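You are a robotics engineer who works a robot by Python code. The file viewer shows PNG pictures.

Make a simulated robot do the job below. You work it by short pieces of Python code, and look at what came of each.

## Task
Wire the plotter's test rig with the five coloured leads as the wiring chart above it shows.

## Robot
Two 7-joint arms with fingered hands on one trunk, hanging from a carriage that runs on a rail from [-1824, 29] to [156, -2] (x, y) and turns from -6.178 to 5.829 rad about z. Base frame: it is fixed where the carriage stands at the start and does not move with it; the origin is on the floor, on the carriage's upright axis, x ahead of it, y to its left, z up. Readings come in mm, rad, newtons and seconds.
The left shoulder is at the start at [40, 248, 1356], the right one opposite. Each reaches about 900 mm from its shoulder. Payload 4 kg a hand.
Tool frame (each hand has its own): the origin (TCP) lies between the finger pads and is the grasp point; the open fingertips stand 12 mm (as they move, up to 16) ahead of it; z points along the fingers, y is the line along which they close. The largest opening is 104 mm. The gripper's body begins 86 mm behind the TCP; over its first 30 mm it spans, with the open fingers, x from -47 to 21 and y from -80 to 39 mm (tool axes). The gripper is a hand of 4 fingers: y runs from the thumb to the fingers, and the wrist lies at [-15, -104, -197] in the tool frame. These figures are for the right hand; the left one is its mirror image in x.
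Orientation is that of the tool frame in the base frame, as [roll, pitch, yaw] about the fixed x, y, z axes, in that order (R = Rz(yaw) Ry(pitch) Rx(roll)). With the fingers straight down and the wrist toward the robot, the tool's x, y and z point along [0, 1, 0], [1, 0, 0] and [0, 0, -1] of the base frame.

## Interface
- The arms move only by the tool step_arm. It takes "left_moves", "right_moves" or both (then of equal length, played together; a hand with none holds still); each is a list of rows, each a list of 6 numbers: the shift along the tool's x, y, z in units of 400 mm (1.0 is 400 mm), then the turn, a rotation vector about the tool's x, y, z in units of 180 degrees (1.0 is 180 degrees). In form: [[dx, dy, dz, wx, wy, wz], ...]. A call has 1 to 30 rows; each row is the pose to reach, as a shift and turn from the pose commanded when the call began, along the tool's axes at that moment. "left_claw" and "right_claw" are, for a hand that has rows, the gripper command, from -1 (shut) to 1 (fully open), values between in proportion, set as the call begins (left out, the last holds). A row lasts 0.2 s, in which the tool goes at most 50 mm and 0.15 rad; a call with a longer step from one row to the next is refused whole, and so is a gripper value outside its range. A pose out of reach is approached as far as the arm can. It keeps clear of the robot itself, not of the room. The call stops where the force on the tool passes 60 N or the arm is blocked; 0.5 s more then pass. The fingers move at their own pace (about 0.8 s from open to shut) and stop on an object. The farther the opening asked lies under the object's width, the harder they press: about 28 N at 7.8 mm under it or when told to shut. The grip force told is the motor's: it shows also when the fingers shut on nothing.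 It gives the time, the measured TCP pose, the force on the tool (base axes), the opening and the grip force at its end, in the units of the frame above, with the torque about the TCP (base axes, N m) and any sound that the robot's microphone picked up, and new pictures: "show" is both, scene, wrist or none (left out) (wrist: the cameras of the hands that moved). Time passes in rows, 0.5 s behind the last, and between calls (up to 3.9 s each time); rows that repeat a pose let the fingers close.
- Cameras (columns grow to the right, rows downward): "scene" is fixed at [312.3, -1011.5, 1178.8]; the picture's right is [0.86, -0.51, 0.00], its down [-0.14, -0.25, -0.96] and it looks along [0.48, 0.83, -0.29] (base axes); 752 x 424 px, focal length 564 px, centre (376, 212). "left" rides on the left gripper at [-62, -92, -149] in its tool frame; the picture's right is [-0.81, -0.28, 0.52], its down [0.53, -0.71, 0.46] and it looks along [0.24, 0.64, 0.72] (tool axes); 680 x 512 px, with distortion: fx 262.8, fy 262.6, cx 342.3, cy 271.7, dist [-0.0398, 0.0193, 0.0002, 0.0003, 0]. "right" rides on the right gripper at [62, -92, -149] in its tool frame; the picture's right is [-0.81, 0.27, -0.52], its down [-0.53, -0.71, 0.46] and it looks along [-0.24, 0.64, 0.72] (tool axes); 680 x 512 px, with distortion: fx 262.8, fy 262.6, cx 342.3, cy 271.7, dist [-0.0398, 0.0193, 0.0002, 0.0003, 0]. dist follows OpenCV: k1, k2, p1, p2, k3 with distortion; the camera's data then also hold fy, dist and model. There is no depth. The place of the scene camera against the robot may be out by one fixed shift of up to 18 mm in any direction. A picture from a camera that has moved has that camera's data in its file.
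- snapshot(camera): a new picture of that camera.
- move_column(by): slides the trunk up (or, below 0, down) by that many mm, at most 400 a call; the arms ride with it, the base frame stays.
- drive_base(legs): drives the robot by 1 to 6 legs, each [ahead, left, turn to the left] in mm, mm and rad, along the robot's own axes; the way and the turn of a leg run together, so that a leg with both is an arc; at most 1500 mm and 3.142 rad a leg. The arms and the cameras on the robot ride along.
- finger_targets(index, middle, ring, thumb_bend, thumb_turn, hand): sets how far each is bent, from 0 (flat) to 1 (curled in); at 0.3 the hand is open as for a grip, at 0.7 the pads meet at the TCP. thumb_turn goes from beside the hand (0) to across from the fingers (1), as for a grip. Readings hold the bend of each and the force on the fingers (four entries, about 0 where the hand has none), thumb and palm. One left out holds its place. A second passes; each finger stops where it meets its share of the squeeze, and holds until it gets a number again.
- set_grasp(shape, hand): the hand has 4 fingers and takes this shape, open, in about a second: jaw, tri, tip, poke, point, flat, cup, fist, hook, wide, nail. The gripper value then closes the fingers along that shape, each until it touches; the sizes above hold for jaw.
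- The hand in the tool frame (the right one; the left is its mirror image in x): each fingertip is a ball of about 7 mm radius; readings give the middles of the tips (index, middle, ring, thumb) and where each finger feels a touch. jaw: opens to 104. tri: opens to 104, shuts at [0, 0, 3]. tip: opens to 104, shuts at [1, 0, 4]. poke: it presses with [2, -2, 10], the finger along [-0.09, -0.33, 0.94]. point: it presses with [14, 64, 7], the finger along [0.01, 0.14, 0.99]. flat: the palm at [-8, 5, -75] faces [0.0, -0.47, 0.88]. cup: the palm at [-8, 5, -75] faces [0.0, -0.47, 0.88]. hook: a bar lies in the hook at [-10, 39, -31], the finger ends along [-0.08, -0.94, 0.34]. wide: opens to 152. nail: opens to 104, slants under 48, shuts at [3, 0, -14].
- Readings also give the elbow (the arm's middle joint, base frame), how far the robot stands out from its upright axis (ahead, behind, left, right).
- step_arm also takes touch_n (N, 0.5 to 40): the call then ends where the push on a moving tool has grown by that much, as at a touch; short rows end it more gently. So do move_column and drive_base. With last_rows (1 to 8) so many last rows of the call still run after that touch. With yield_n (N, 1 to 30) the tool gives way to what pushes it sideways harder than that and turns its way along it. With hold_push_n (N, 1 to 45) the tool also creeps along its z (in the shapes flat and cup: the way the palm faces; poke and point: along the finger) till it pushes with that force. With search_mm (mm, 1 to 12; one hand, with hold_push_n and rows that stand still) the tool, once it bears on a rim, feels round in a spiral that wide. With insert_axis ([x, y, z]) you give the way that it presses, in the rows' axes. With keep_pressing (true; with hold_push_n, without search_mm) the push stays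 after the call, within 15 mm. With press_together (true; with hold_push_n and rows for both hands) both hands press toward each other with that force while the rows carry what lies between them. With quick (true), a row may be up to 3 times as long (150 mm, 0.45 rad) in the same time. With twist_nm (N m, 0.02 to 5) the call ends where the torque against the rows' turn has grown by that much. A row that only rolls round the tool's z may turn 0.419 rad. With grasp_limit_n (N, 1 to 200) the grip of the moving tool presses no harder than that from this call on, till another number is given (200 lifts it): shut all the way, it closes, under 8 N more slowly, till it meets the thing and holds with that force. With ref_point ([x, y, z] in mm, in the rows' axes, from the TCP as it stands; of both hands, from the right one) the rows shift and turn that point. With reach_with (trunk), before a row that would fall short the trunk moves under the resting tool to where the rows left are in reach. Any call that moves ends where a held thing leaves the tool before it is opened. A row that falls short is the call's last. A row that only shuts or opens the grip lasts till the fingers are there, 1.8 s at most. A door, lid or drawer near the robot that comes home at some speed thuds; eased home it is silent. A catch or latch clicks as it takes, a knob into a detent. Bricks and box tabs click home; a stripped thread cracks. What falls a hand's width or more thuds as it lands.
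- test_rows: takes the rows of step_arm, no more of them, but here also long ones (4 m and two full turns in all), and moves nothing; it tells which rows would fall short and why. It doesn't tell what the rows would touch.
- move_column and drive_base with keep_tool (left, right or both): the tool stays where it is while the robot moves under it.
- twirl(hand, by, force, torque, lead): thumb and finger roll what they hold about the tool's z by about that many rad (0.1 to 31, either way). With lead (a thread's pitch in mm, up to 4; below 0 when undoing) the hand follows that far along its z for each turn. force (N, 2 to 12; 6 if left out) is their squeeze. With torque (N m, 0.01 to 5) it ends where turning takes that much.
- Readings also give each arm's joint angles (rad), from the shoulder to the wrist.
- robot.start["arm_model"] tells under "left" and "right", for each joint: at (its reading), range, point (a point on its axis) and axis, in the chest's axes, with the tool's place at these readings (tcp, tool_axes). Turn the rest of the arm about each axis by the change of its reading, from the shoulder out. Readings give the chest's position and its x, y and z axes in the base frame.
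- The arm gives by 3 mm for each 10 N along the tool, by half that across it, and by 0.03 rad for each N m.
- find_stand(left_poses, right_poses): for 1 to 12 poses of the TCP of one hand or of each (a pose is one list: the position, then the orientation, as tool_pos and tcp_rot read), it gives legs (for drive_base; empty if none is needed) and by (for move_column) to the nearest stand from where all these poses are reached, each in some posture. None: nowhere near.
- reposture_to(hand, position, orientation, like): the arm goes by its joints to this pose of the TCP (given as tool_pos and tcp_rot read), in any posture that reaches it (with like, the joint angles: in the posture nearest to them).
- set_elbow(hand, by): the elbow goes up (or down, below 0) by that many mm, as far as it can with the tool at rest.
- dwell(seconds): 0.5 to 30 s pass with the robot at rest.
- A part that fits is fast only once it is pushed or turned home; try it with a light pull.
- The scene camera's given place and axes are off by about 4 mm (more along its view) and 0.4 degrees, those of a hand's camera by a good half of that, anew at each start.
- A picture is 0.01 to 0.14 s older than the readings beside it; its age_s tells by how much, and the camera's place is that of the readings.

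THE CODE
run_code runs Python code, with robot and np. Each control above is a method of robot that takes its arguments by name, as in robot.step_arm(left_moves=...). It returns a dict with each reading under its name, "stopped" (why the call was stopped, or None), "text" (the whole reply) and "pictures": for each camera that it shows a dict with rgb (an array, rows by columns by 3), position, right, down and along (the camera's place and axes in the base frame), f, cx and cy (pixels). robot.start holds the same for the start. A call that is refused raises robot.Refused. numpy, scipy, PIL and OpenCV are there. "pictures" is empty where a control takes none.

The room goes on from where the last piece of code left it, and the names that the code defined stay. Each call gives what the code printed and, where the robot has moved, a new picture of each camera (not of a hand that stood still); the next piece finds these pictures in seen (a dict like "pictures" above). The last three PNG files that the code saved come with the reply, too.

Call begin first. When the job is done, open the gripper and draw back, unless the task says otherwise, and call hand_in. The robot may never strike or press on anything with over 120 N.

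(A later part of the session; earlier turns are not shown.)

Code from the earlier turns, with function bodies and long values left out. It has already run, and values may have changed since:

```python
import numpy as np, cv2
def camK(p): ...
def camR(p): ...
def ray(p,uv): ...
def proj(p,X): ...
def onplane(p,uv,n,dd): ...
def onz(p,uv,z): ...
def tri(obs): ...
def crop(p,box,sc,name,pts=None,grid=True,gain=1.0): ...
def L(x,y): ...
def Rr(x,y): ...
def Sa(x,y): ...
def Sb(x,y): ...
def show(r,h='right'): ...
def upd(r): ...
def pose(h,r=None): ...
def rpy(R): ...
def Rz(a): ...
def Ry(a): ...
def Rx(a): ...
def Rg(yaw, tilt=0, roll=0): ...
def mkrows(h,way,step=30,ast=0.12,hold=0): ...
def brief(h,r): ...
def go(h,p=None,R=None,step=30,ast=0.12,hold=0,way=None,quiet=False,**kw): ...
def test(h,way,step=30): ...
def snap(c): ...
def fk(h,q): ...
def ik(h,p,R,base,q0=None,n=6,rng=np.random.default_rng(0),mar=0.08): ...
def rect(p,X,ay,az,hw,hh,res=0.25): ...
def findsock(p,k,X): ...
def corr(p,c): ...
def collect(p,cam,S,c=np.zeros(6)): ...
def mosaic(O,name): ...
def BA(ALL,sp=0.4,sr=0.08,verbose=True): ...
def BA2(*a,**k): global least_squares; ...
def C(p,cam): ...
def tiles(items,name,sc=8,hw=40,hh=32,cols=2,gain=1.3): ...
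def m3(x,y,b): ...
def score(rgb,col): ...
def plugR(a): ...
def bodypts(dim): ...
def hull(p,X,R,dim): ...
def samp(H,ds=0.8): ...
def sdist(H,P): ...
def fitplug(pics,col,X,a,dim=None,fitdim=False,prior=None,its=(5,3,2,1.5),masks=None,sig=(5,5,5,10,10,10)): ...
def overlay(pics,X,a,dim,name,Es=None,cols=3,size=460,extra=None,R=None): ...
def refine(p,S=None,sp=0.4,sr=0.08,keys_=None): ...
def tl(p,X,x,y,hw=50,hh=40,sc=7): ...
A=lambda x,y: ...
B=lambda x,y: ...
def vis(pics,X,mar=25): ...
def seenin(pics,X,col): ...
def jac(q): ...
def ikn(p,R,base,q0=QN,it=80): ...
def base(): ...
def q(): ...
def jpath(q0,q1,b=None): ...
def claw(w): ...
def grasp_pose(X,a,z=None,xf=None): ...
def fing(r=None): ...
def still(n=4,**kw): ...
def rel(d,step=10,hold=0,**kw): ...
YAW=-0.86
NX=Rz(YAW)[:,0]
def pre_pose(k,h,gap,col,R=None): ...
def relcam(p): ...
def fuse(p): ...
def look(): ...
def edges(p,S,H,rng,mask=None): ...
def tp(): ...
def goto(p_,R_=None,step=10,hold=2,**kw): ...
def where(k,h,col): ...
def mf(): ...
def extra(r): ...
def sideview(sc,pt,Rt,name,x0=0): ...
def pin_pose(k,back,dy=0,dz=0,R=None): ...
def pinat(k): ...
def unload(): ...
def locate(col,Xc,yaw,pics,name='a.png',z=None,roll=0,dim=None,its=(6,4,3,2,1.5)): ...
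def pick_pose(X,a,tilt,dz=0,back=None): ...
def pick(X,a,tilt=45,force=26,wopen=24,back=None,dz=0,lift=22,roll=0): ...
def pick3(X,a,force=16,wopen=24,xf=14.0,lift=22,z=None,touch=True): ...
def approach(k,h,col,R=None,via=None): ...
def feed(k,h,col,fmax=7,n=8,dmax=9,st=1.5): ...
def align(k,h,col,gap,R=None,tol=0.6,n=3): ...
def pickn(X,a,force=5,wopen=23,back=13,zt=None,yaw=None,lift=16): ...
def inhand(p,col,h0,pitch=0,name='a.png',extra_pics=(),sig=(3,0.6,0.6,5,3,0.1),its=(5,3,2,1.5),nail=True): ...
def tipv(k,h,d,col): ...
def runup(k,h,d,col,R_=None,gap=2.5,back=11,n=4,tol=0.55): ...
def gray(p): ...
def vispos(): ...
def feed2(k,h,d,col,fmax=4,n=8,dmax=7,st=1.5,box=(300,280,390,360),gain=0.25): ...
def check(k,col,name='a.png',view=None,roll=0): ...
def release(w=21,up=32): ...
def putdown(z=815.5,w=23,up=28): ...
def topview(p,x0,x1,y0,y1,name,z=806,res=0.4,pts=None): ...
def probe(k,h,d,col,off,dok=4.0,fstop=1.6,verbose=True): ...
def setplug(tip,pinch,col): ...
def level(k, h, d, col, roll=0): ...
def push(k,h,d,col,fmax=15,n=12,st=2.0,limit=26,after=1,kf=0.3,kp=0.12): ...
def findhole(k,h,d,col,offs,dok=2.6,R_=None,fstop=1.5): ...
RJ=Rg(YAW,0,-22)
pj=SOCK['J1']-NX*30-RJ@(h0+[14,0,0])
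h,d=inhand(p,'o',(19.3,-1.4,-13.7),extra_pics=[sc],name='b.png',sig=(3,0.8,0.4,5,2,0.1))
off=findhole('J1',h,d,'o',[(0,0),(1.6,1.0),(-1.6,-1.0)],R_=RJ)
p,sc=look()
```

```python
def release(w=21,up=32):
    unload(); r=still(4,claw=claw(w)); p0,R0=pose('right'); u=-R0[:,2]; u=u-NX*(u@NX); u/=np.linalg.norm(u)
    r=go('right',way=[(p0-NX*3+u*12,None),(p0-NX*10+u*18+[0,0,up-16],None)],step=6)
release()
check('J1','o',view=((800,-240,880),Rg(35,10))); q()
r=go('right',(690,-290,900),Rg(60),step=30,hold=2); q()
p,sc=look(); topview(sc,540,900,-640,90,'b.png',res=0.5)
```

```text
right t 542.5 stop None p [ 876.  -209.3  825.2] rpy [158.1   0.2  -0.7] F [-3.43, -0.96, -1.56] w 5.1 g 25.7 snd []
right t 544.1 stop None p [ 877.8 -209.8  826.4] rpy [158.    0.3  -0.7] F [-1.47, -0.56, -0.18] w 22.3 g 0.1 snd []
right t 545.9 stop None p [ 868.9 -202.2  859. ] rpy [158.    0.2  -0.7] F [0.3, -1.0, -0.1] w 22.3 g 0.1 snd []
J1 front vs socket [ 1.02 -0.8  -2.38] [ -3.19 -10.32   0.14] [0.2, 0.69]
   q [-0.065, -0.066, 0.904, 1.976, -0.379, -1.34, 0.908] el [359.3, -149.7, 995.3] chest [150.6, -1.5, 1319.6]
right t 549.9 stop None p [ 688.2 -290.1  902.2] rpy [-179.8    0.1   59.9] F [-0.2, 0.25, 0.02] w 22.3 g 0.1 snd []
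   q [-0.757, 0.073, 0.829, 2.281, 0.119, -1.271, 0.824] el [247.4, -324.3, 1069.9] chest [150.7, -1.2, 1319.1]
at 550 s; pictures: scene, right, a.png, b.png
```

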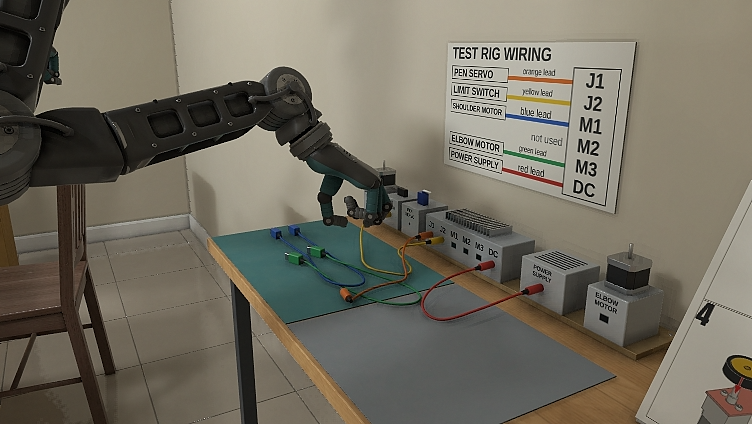

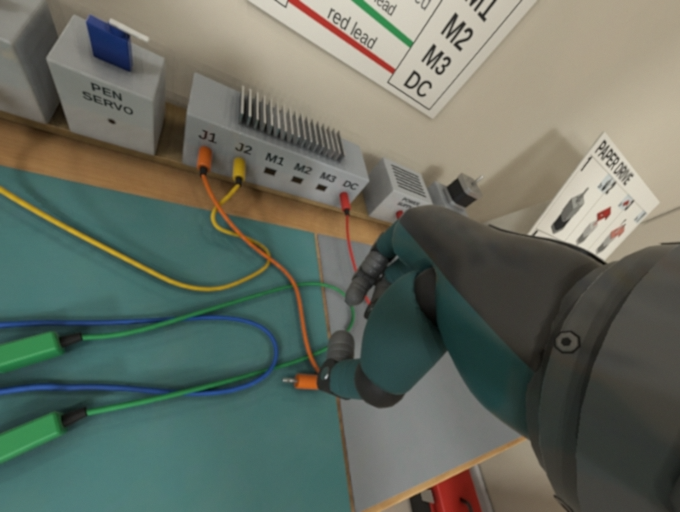

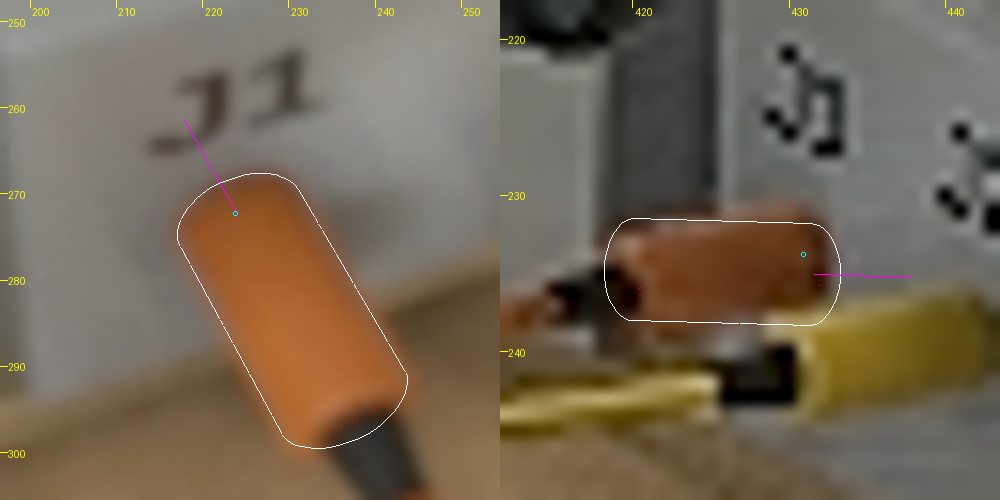

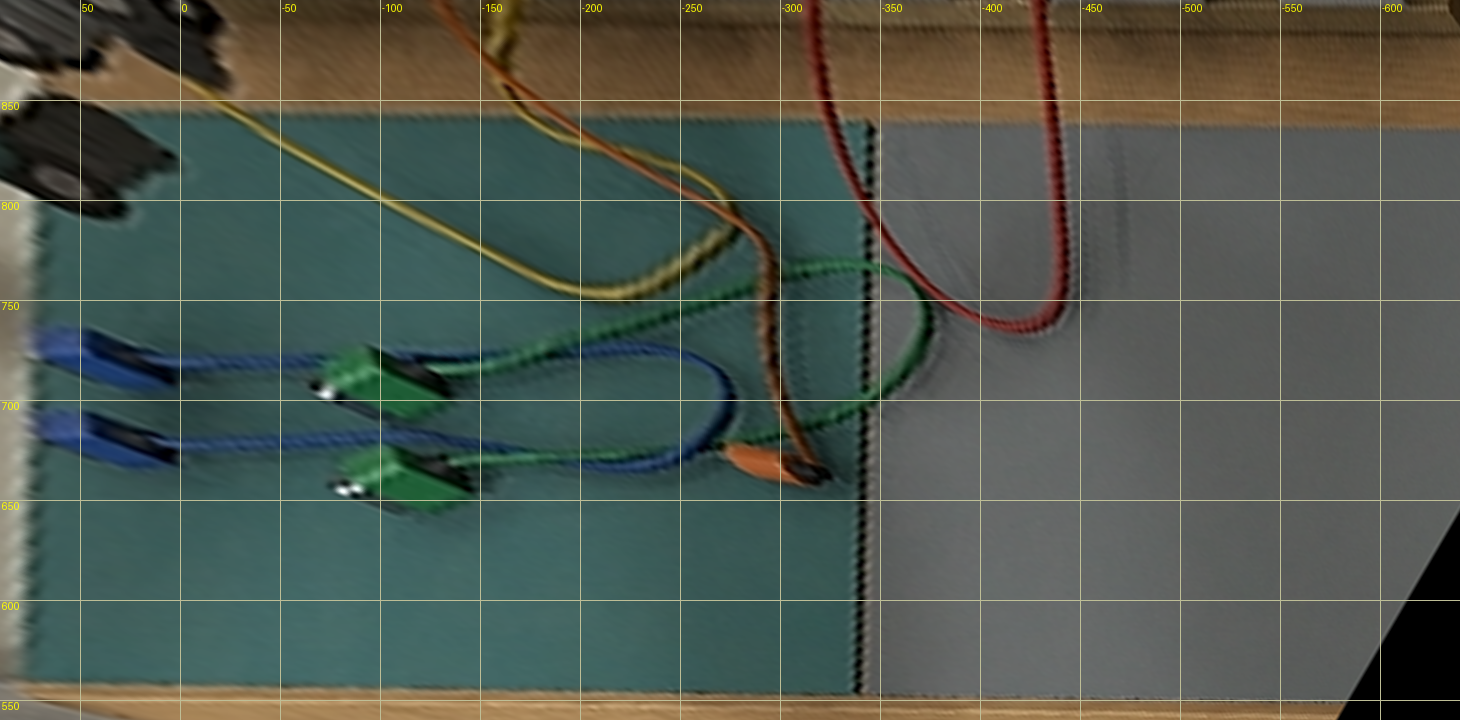

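```python
r=go('right',(672,-365,850),Rg(85),step=30,hold=2); q()
p,sc=look(); Xo1,ao1=locate('o',(664,-302),85,[p,sc],'a.png'); topview(p,600,780,-380,-180,'b.png',res=0.2)
```

```text
right t 551.3 stop None p [ 672.7 -363.6  845.8] rpy [179.8  -0.1  85.3] F [0.11, -0.28, -0.32] w 22.3 g 0.1 snd []
   q [-1.093, 0.201, 0.857, 2.019, 0.632, -0.681, 0.372] el [234.5, -400.9, 1156.6] chest [150.6, -1.0, 1319.1]
plug front [ 664.77 -293.61  810.03] angles [79.93 -0.17  0.02] [0.23, 0.43]
at 551 s; pictures: scene, right, a.png, b.png
```

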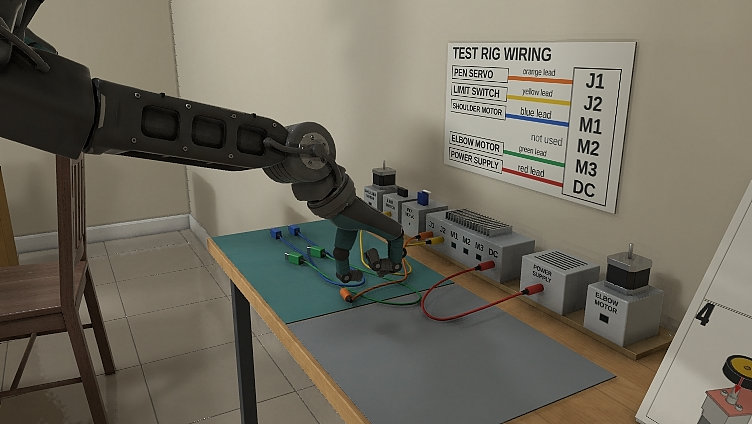

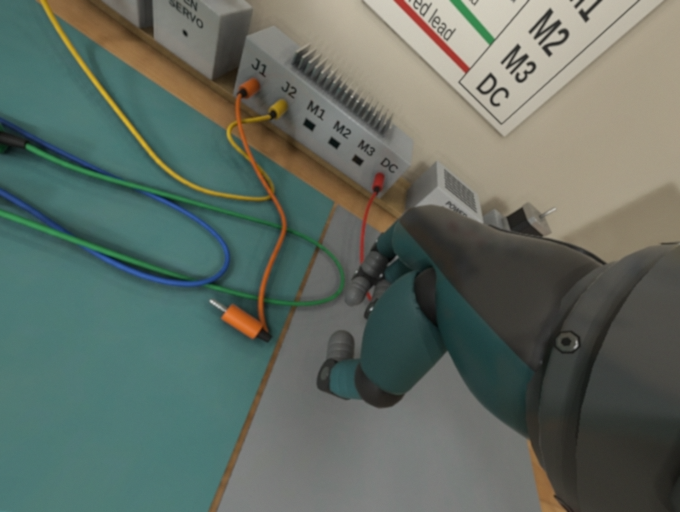

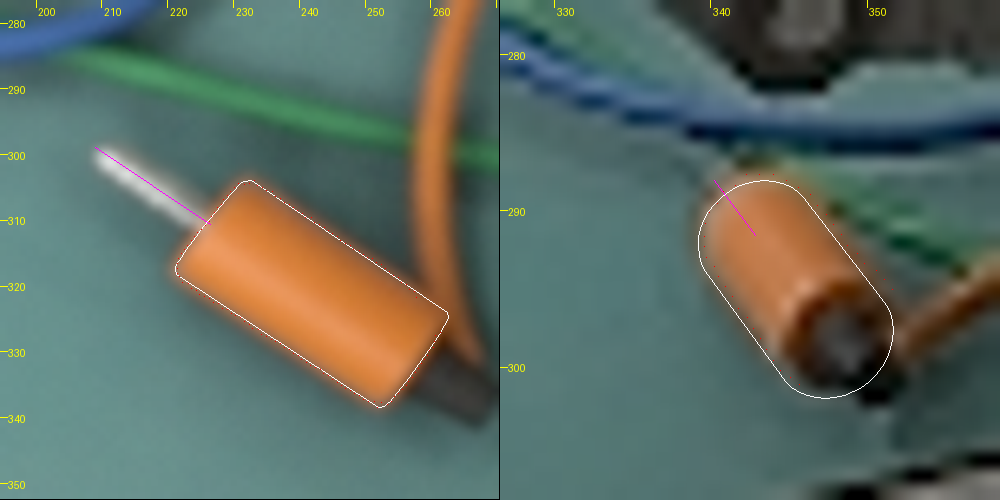

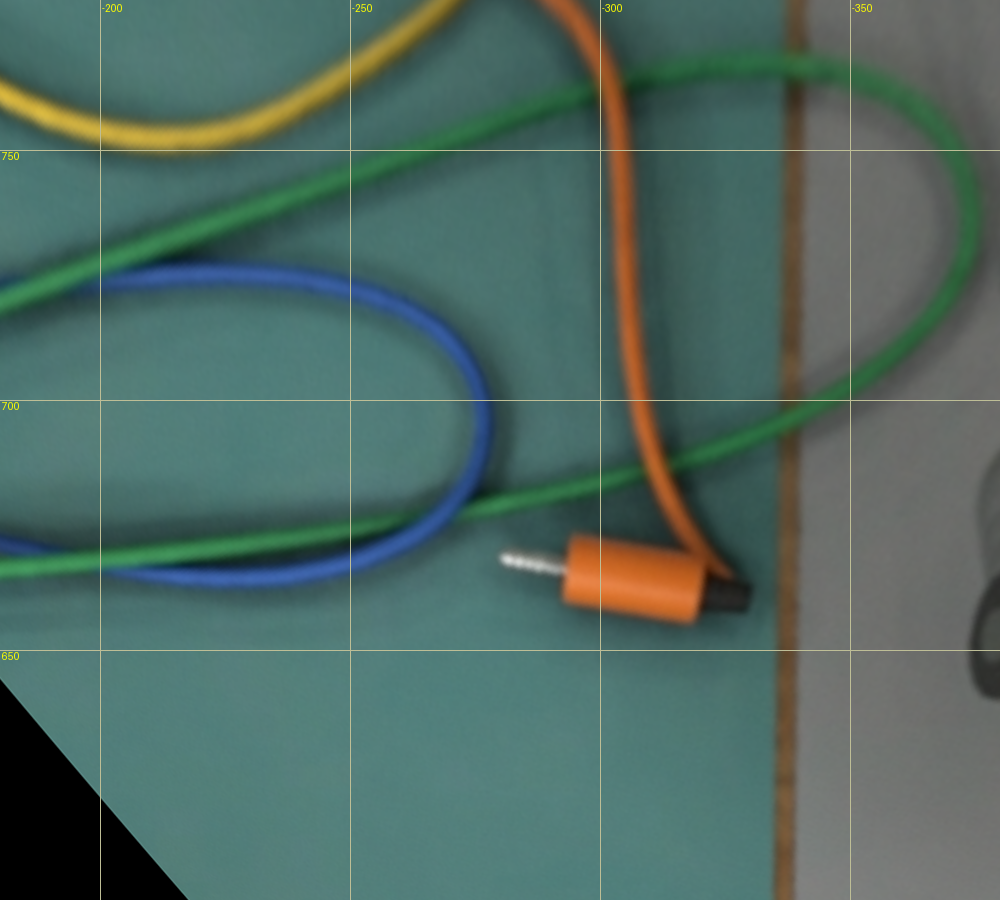

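```python
r=upd(robot.set_grasp(shape='tip',hand='right')); r=still(4,claw=claw(21))
R_=Rg(ao1[0]); Xs=np.array(Xo1)-R_[:,1]*3.0
r=pick3(Xs,ao1,force=5,wopen=21,xf=8.5,lift=0)
p,sc=look(); crop(p,(290,280,390,370),6,'a.png',gain=1.3)
r=rel((0,0,15),step=5,hold=2); fing()
p,sc=look(); crop(p,(290,280,390,370),6,'b.png',gain=1.3)
```

```text
right t 554.4 stop None p [ 672.7 -363.8  846.1] rpy [179.8  -0.1  85.3] F [0.02, 0.04, -0.02] w 20.1 g 0.1 snd []
right t 556.8 stop None p [ 660.7 -303.   822.3] rpy [180.    0.1  79.9] F [0.48, 0.02, -0.09] w 20.5 g 0.1 snd []
   q [-0.918, 0.049, 0.761, 2.101, 0.311, -0.806, 0.511] el [216.6, -345.5, 1105.2] chest [150.6, -1.3, 1319.1]
right t 558.4 stop None p [ 660.  -300.5  813.9] rpy [179.9   0.1  79.8] F [-0.9, -0.4, 1.7] w 20.9 g 0.0 snd []
   tips [[0.5, 16.2, 3.8], [-8.2, -4.1, -46.8], [-25.5, -6.6, -55.0], [-0.1, -19.2, 2.8]] ff [1.7, 0.0, 0.1, 0.0, 0.1, 0.0] Tq [0.03, -0.01, -0.02] [('right_touch', [[4.2, 19.0, 12.4], None, None, None])]
   at [ 659.78 -300.46  814.57] aim [ 660.33 -301.46  815.3 ]
right t 560.6 stop None p [ 660.3 -300.6  815.6] rpy [179.9  -0.1  79.9] F [1.03, -0.59, 2.58] w 4.5 g 5.0 snd []
   tips [[1.1, 10.4, 5.0], [-7.8, -3.0, -55.6], [-24.6, -4.8, -63.9], [0.4, -12.8, 2.2]] ff [8.2, 0.0, 0.0, 0.1, 4.5, 0.0] Tq [-0.01, -0.04, 0.01] [('right_touch', [[1.5, 6.4, 8.0], None, None, [1.6, -7.0, 4.7]])]
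right t 561.7 stop None p [ 658.6 -299.7  828.9] rpy [180.    0.1  79.9] F [-0.63, 0.08, 0.1] w 4.7 g 5.4 snd []
   tips [[1.1, 10.4, 5.0], [-7.9, -2.8, -56.9], [-24.6, -4.8, -63.9], [0.4, -12.8, 2.2]] ff [4.8, 0.0, 0.1, 0.1, 4.5, 0.1] Tq [0.01, 0.01, 0.02] [('right_touch', [[0.7, 4.7, 6.3], None, None, [1.2, -7.2, 4.5]])]
at 562 s; pictures: scene, right, a.png, b.png
```

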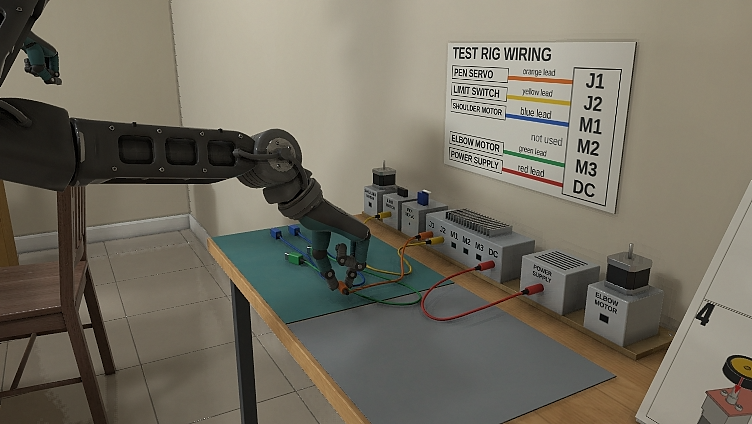

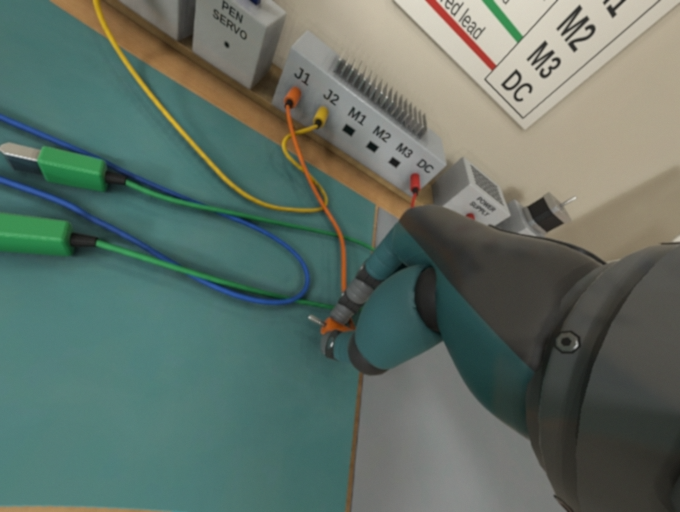

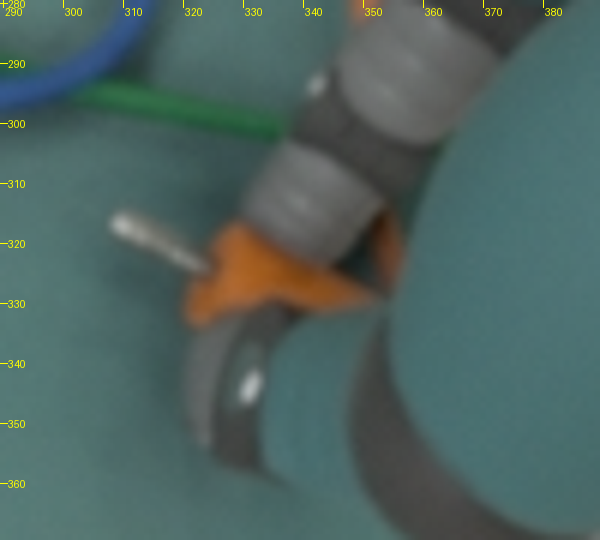

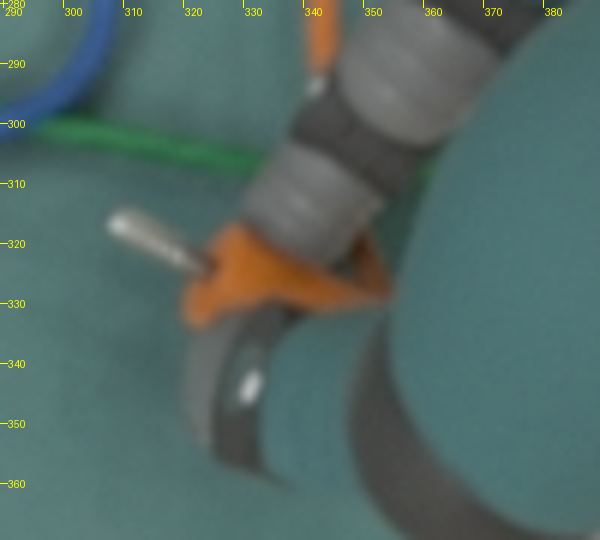

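```python
r=go('right',way=[((675,-250,845),Rg(80)),((720,-165,850),Rg(65))],step=12,ast=0.08); fing()
r=go('right',way=[((780,-135,845),Rg(35)),((830,-140,830),Rg(12))],step=10,ast=0.08,hold=1); fing(); q()
```

```text
right t 565.0 stop None p [ 720.3 -164.5  847.4] rpy [-179.8    0.1   65.1] F [0.2, -0.1, -0.1] w 4.7 g 5.2 snd []
   tips [[1.1, 10.4, 5.0], [-7.9, -2.8, -56.9], [-24.6, -4.8, -63.9], [0.4, -12.8, 2.2]] ff [4.9, 0.1, 0.1, 0.0, 4.5, 0.0] Tq [0.0, 0.01, 0.0] [('right_touch', [[1.9, 5.9, 5.7], None, None, [1.5, -7.3, 5.4]])]
right t 568.2 stop None p [ 830.9 -141.5  832.5] rpy [-180.     0.    11.9] F [0.0, 0.2, -0.6] w 4.6 g 5.3 snd []
   tips [[1.1, 10.4, 5.0], [-7.9, -2.8, -56.9], [-24.6, -4.8, -63.9], [0.4, -12.8, 2.2]] ff [4.8, 0.1, 0.1, 0.1, 4.6, 0.0] Tq [-0.02, -0.01, -0.01] [('right_touch', [[1.1, 5.3, 6.2], None, None, [1.3, -7.0, 5.5]])]
   q [0.117, 0.213, 0.461, 1.511, -0.513, -1.761, 1.59] el [460.1, -156.2, 1009.4] chest [150.7, -1.2, 1319.9]
at 568 s; pictures: scene, right
```

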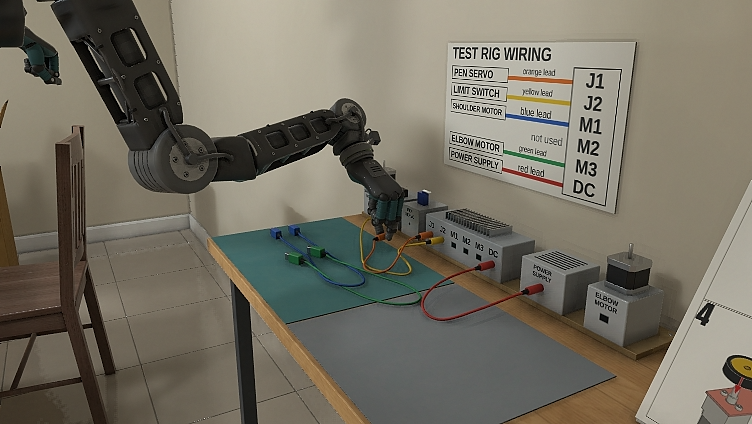

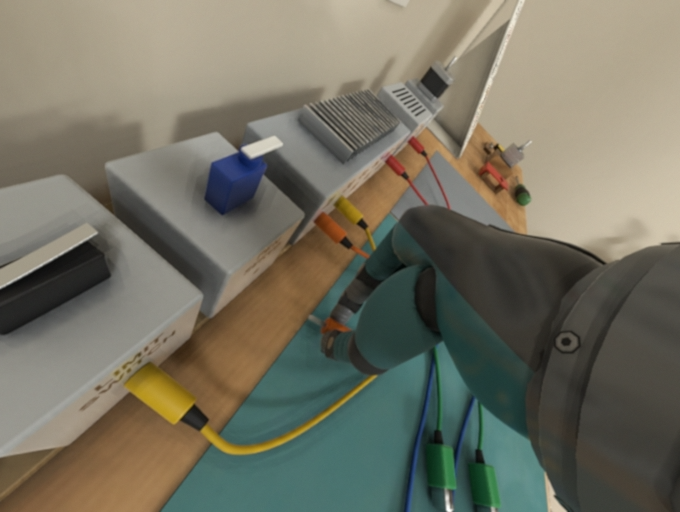

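```python
r=rel((3,0,0),quiet=True)
putdown(w=22)
r=go('right',(775,-150,865),Rg(12),step=20,quiet=True)
r=upd(robot.set_grasp(shape='nail',hand='right')); r=still(4,claw=claw(23))
p,sc=look(); p=refine(p)
X,a=locate('o',(828,-141),8,[p,sc]); topview(p,720,890,-260,-40,'b.png',res=0.22)
```

```text
right t 571.3 stop stopped in row 6 (right hand): the force on the tool changed by as much as was asked; the commanded pose now lies on the row's line, as far along as the tool got p [ 832.8 -140.2  815.9] rpy [-180.    0.   12.] F [0.1, 0.0, 1.1] w 5.2 g 4.7 snd []
right t 573.1 stop None p [ 832.8 -140.2  815.8] rpy [-180.    0.   12.] F [0.0, -0.08, 0.43] w 22.7 g 0.0 snd []
right t 574.4 stop None p [ 830.9 -140.4  844.2] rpy [180.   -0.1  12. ] F [1.4, -0.3, 0.1] w 22.7 g 0.1 snd []
right t 579.0 stop None p [ 776.3 -150.7  864.6] rpy [-180.    0.   12.] F [-0.01, 0.01, -0.04] w 22.0 g 0.0 snd []
plug front [ 840.33 -136.16  809.77] angles [11.88  0.05 -0.04] [0.26, 0.19]
at 579 s; pictures: scene, right, a.png, b.png
```

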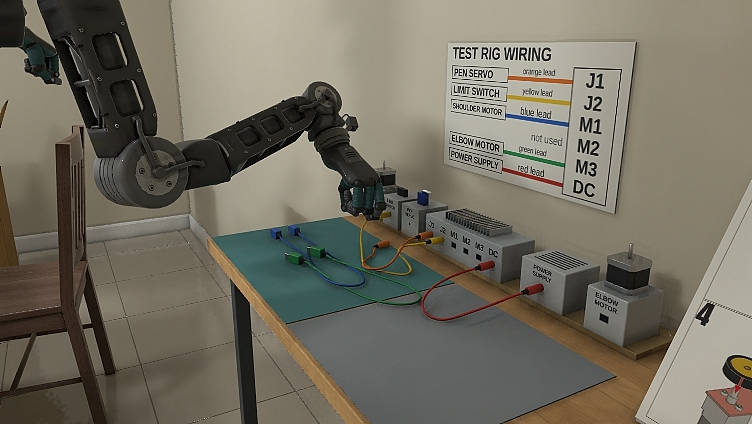

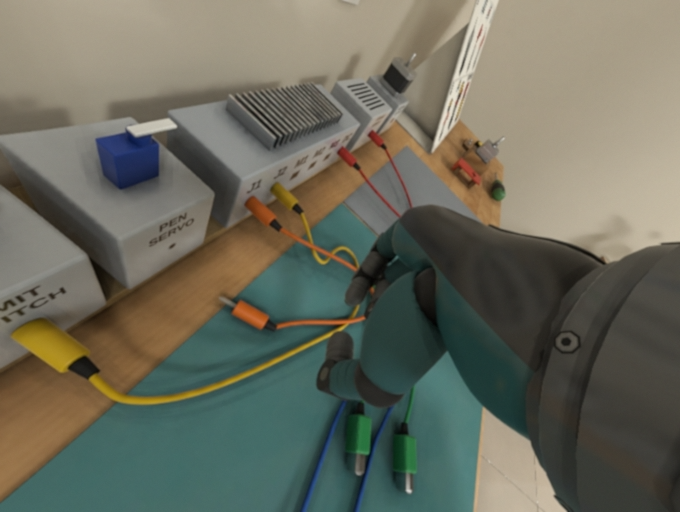

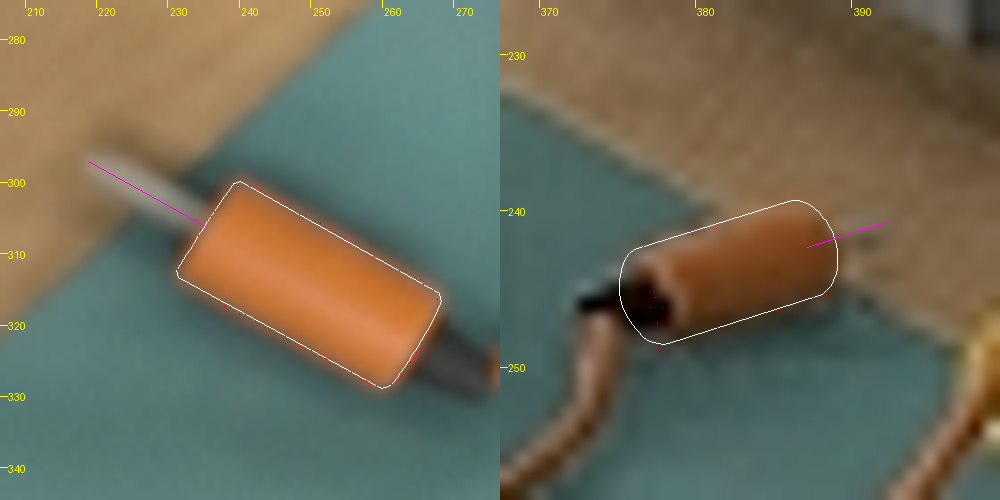

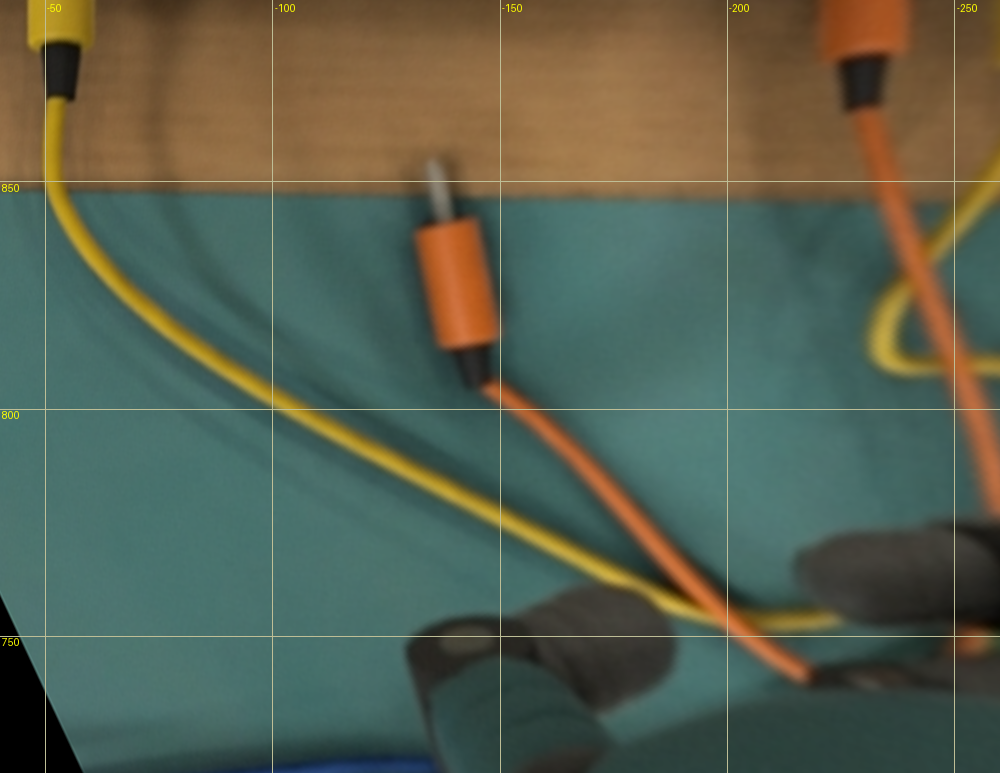

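```python
r=pickn(X,a,back=14.5,force=6,lift=0,wopen=22)
p,sc=look(); h0,d0=inhand(p,'o',(18,-1.4,-13.7),name='a.png',sig=(3,1.0,0.3,8,0.3,0.1))
r=rel((0,0,18),step=6,hold=1); fing()
r=go('right',(842,-128,824),Rg(YAW),step=8,ast=0.08,hold=2); fing(); q()
p,sc=look(); h,d=inhand(p,'o',(18,-1.4,-13.7),extra_pics=[sc],name='b.png',sig=(3,0.8,0.4,5,2,0.1))
off=findhole('PS',h,d,'o',[(0,0),(1.1,1.7),(-1.1,-1.7)]); print(off); fing()
```

```text
right t 582.3 stop None p [ 822.2 -140.5  800.6] rpy [179.9  -0.1  12. ] F [0.07, -0.12, -0.73] w 22.2 g 0.1 snd []
   q [0.099, 0.187, 0.457, 1.463, -0.522, -1.696, 1.635] el [452.4, -155.5, 1006.7] chest [150.6, -1.3, 1319.7]
right t 584.0 stop stopped in row 6 (right hand): the force on the tool changed by as much as was asked; the commanded pose now lies on the row's line, as far along as the tool got p [ 821.8 -141.3  795.3] rpy [179.9  -0.1  12. ] F [0.5, 0.8, 0.9] w 22.6 g 0.0 snd []
   tips [[2.6, 18.1, -13.9], [-9.0, -4.0, -46.9], [-24.7, -7.5, -55.4], [1.9, -18.7, -15.9]] ff [0.8, 0.1, 0.0, 0.1, 0.0, 0.0] Tq [-0.01, -0.02, 0.03] [('right_touch', [[5.6, 14.0, -6.7], None, None, None])]
   at [ 821.75 -141.25  795.8 ] aim [ 823.01 -140.83  796.3 ]
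right t 587.0 stop None p [ 821.4 -142.2  794.9] rpy [179.9  -0.2  12. ] F [-1.47, -0.06, 3.31] w 8.1 g 6.0 snd []
   tips [[3.6, 9.4, -14.0], [-8.7, -3.4, -59.1], [-25.3, -4.5, -64.6], [3.2, -12.8, -15.9]] ff [7.9, 0.0, 0.0, 0.0, 5.7, 0.1] Tq [-0.02, -0.02, 0.0] [('right_touch', [[4.0, 7.0, -11.5], None, None, [2.8, -7.2, -13.8]])]
in tool [ 19.4   -1.17 -13.74] dir deg y,z [-1.14  0.  ] [0.26]
right t 587.9 stop None p [ 822.7 -139.2  811.2] rpy [-180.    -0.2   12. ] F [-0.2, 0.0, -0.8] w 7.5 g 6.4 snd []
   tips [[4.4, 9.6, -13.6], [-8.7, -3.4, -59.1], [-25.3, -4.5, -64.6], [3.2, -12.8, -15.9]] ff [4.8, 0.0, 0.1, 0.1, 4.7, 0.1] Tq [-0.01, 0.0, 0.02] [('right_touch', [[4.4, 4.8, -13.7], None, None, [3.1, -7.5, -14.5]])]
right t 589.5 stop None p [ 842.6 -130.1  824.3] rpy [179.9   0.2  -0.9] F [-0.1, 0.02, -0.42] w 7.5 g 5.8 snd []
   tips [[4.4, 9.6, -13.6], [-8.7, -3.4, -59.1], [-25.3, -4.5, -64.6], [3.2, -12.8, -15.9]] ff [4.8, 0.1, 0.0, 0.1, 4.6, 0.1] Tq [0.04, -0.01, -0.01] [('right_touch', [[3.9, 4.7, -14.4], None, None, [3.0, -6.8, -14.1]])]
   q [0.262, 0.199, 0.492, 1.332, -0.592, -1.82, 1.758] el [490.1, -121.7, 1024.2] chest [150.7, -1.2, 1319.7]
in tool [ 19.62  -1.36 -13.74] dir deg y,z [-0.93 -0.03] [0.19]
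probe [0. 0.] -> depth 4.82 lat [-0.3  -0.05] F [-2.96 -0.87  0.17] g 6.3
(0, 0)
   tips [[3.8, 10.2, -13.4], [-8.7, -3.4, -59.1], [-25.4, -4.4, -64.8], [3.2, -13.0, -14.5]] ff [4.8, 0.0, 0.0, 0.0, 4.1, 0.0] Tq [0.01, -0.03, 0.02] [('right_touch', [[4.2, 5.5, -12.4], None, None, [2.1, -7.4, -13.7]])]
at 598 s; pictures: scene, right, a.png, b.png
```

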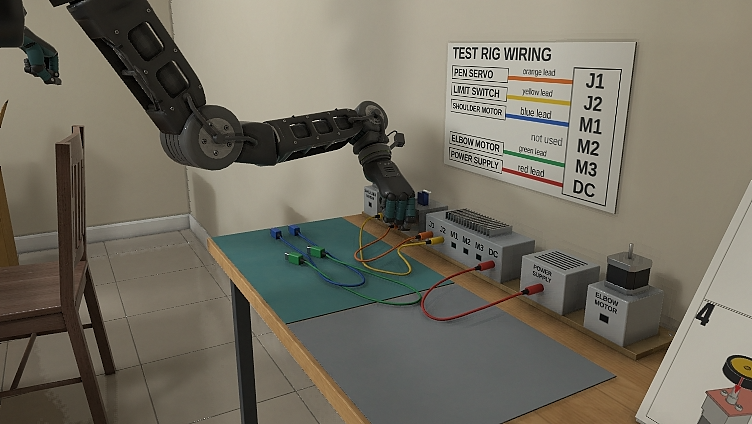

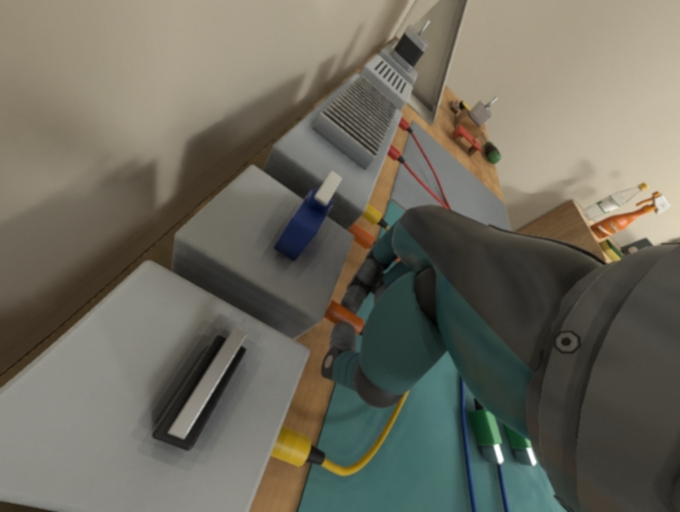

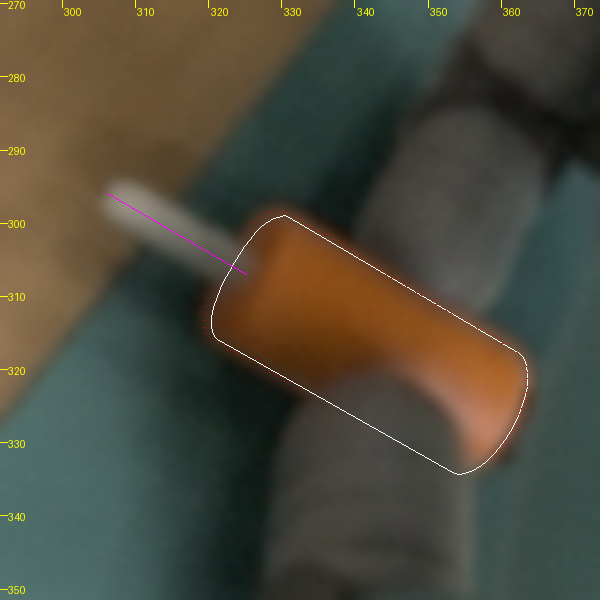

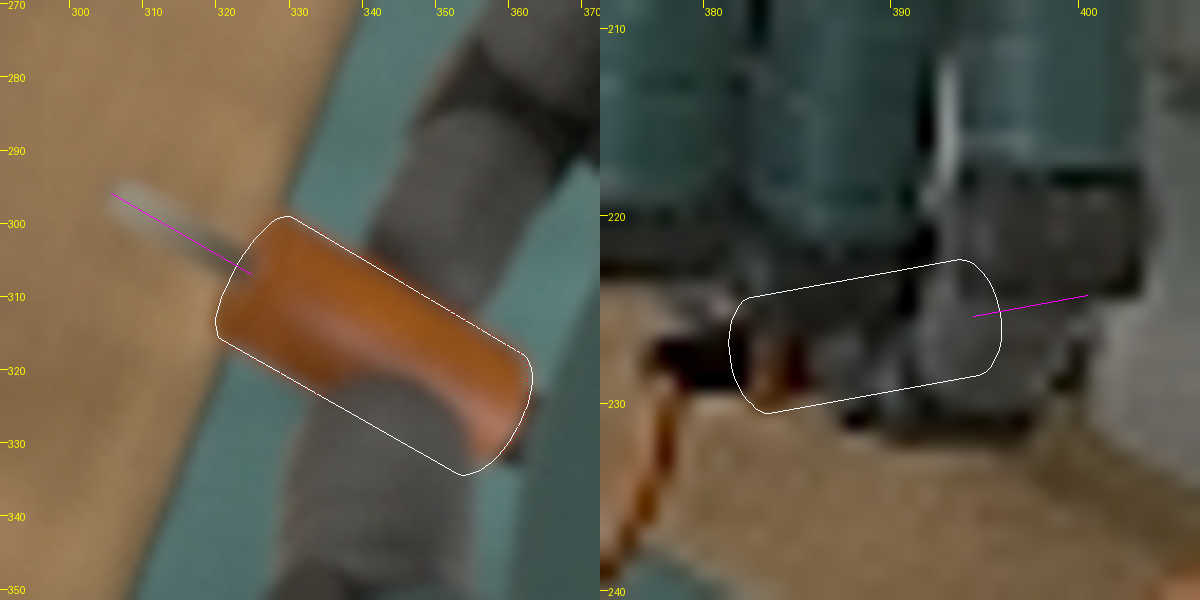

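```python
push('PS',h,d,'o',fmax=6,n=2,limit=14,st=1.5)
ok=push('PS',h,d,'o',fmax=16,n=12,limit=26); fing()
if ok:
    release()
    check('PS','o',view=((810,-170,880),Rg(40,10))); q()
```

```text
0 tip [5.19 0.13 0.34] F [-3.62 -1.06  0.1 ] w 6.4 g 13.5 None None [4.3, 9.1, -14.1] [2.3, -12.2, -14.1]
1 tip [ 5.58 -0.26  0.53] F [-3.94 -0.54  0.21] w 6.4 g 14.0 None None [4.3, 9.1, -14.1] [2.3, -12.2, -14.1]
0 tip [ 8.54 -0.8  -0.11] F [-4.43 -1.24  0.48] w 5.4 g 26.5 None None [3.7, 8.7, -13.2] [2.5, -10.7, -16.7]
1 tip [ 9.75 -0.83  0.49] F [-5.86 -0.84  0.24] w 5.2 g 25.8 None None [3.7, 8.7, -13.2] [2.5, -10.7, -16.7]
2 tip [11.01 -1.63 -1.18] F [-8.42 -0.61  1.32] w 5.6 g 26.2 None None [3.2, 8.3, -14.4] [2.5, -10.7, -16.7]
3 tip [12.25 -0.87 -1.06] F [-11.17  -0.68   1.35] w 5.6 g 25.8 None None [3.2, 8.3, -14.4] [2.5, -10.7, -16.7]
4 tip [12.66 -0.81 -1.19] F [-13.39  -1.16   1.96] w 5.7 g 26.3 None None [3.2, 8.3, -14.4] [2.5, -10.7, -16.7]
5 tip [15.93 -0.2   0.89] F [-9.51 -0.46 -0.04] w 5.6 g 25.8 None snap [3.2, 8.3, -14.4] [2.5, -10.7, -16.7]
6 tip [16.01 -0.89 -1.51] F [-15.11   0.78   3.24] w 5.9 g 26.1 None None [3.2, 8.3, -14.4] [2.5, -10.7, -16.7]
   tips [[3.2, 8.3, -14.4], [-8.7, -3.4, -59.1], [-25.4, -4.4, -64.8], [2.5, -10.7, -16.7]] ff [24.6, 0.1, 0.0, 0.0, 24.3, 0.0] Tq [0.01, -0.25, -0.05] [('right_touch', [[2.7, 5.5, -12.4], None, None, [1.8, -6.7, -15.2]])]
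right t 609.3 stop None p [ 877.5 -130.3  825.5] rpy [179.9   0.2  -0.7] F [-3.88, 0.83, -1.22] w 5.6 g 26.5 snd []
right t 611.0 stop None p [ 879.6 -129.7  826. ] rpy [179.8   0.2  -0.7] F [-1.15, 0.16, -0.22] w 21.7 g 0.1 snd []
right t 612.8 stop None p [ 868.7 -130.4  859.2] rpy [179.8   0.1  -0.7] F [-0.2, -0.8, -0.2] w 21.6 g 0.0 snd []
PS front vs socket [-0.07 -0.02 -0.11] [-1.24 -1.66 -0.06] [0.17, 0.11]
   q [-0.257, 0.201, 0.559, 1.962, -0.243, -1.456, 1.269] el [376.4, -239.9, 1011.0] chest [151.3, -2.3, 1320.4]
at 615 s; pictures: scene, right, a.png
```

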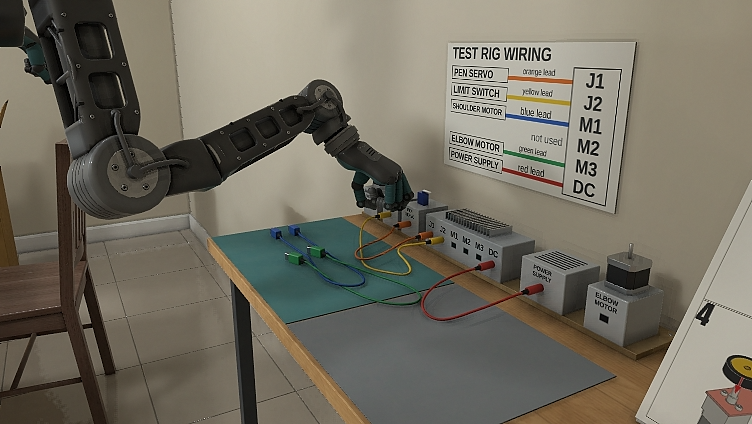

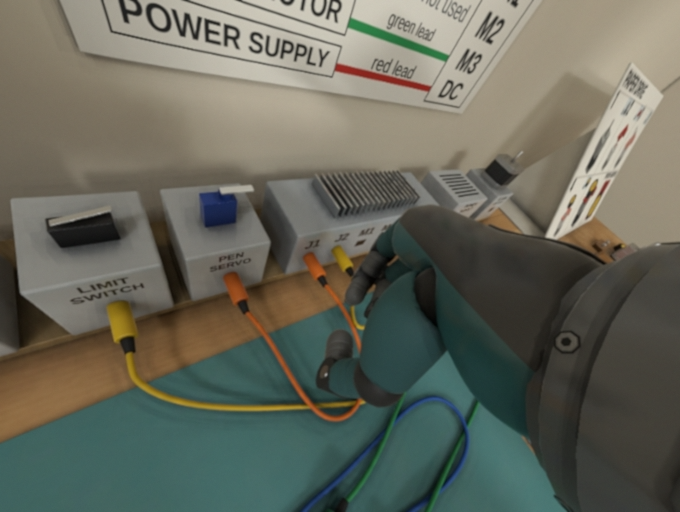

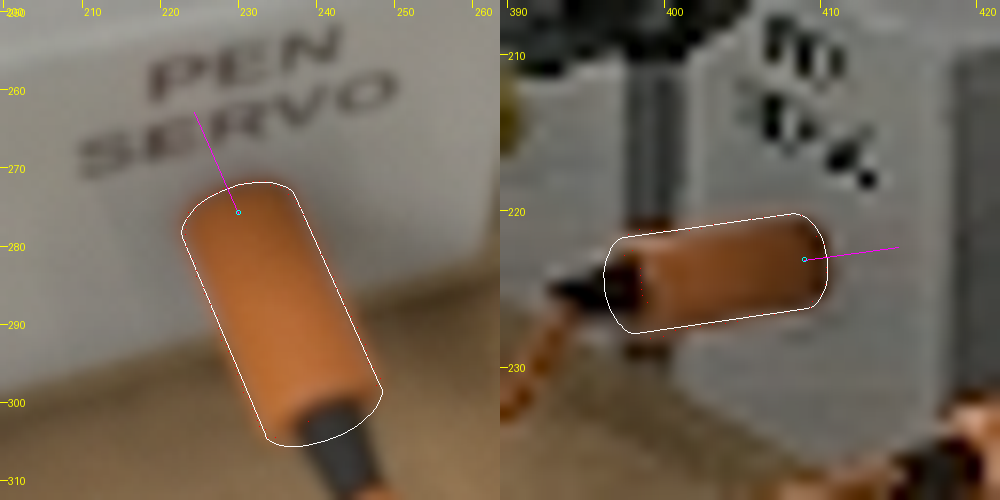

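```python
r=go('right',(760,-180,890),Rg(70),step=30,quiet=True)
r=upd(robot.set_grasp(shape='tri',hand='right'))
r=go('right',(700,-205,865),Rg(100),step=30,hold=4,claw=claw(22)); q()
p,sc=look(); pg1=p
Xg1,ag1=locate('g',(701,-119),110,[p,sc],'a.png',roll=90); Xg2,ag2=locate('g',(654,-131),110,[p,sc],'b.png',roll=90)
topview(p,600,800,-300,-50,'c.png',res=0.22)
```

```text
right t 619.6 stop None p [ 702.1 -206.7  863. ] rpy [-180.    -0.2  100.2] F [-0.39, 0.3, 0.06] w 20.7 g 0.1 snd []
   q [-0.927, 0.323, 0.658, 2.185, 0.445, -0.873, 0.435] el [286.2, -392.4, 1117.4] chest [151.3, -1.9, 1319.1]
plug front [ 697.37 -108.42  811.97] angles [112.79  -0.07  90.92] [0.35, 0.31]
plug front [ 650.63 -120.08  811.97] angles [111.97  -0.18  91.1 ] [0.26, 0.53]
at 620 s; pictures: scene, right, a.png, b.png, c.png
```

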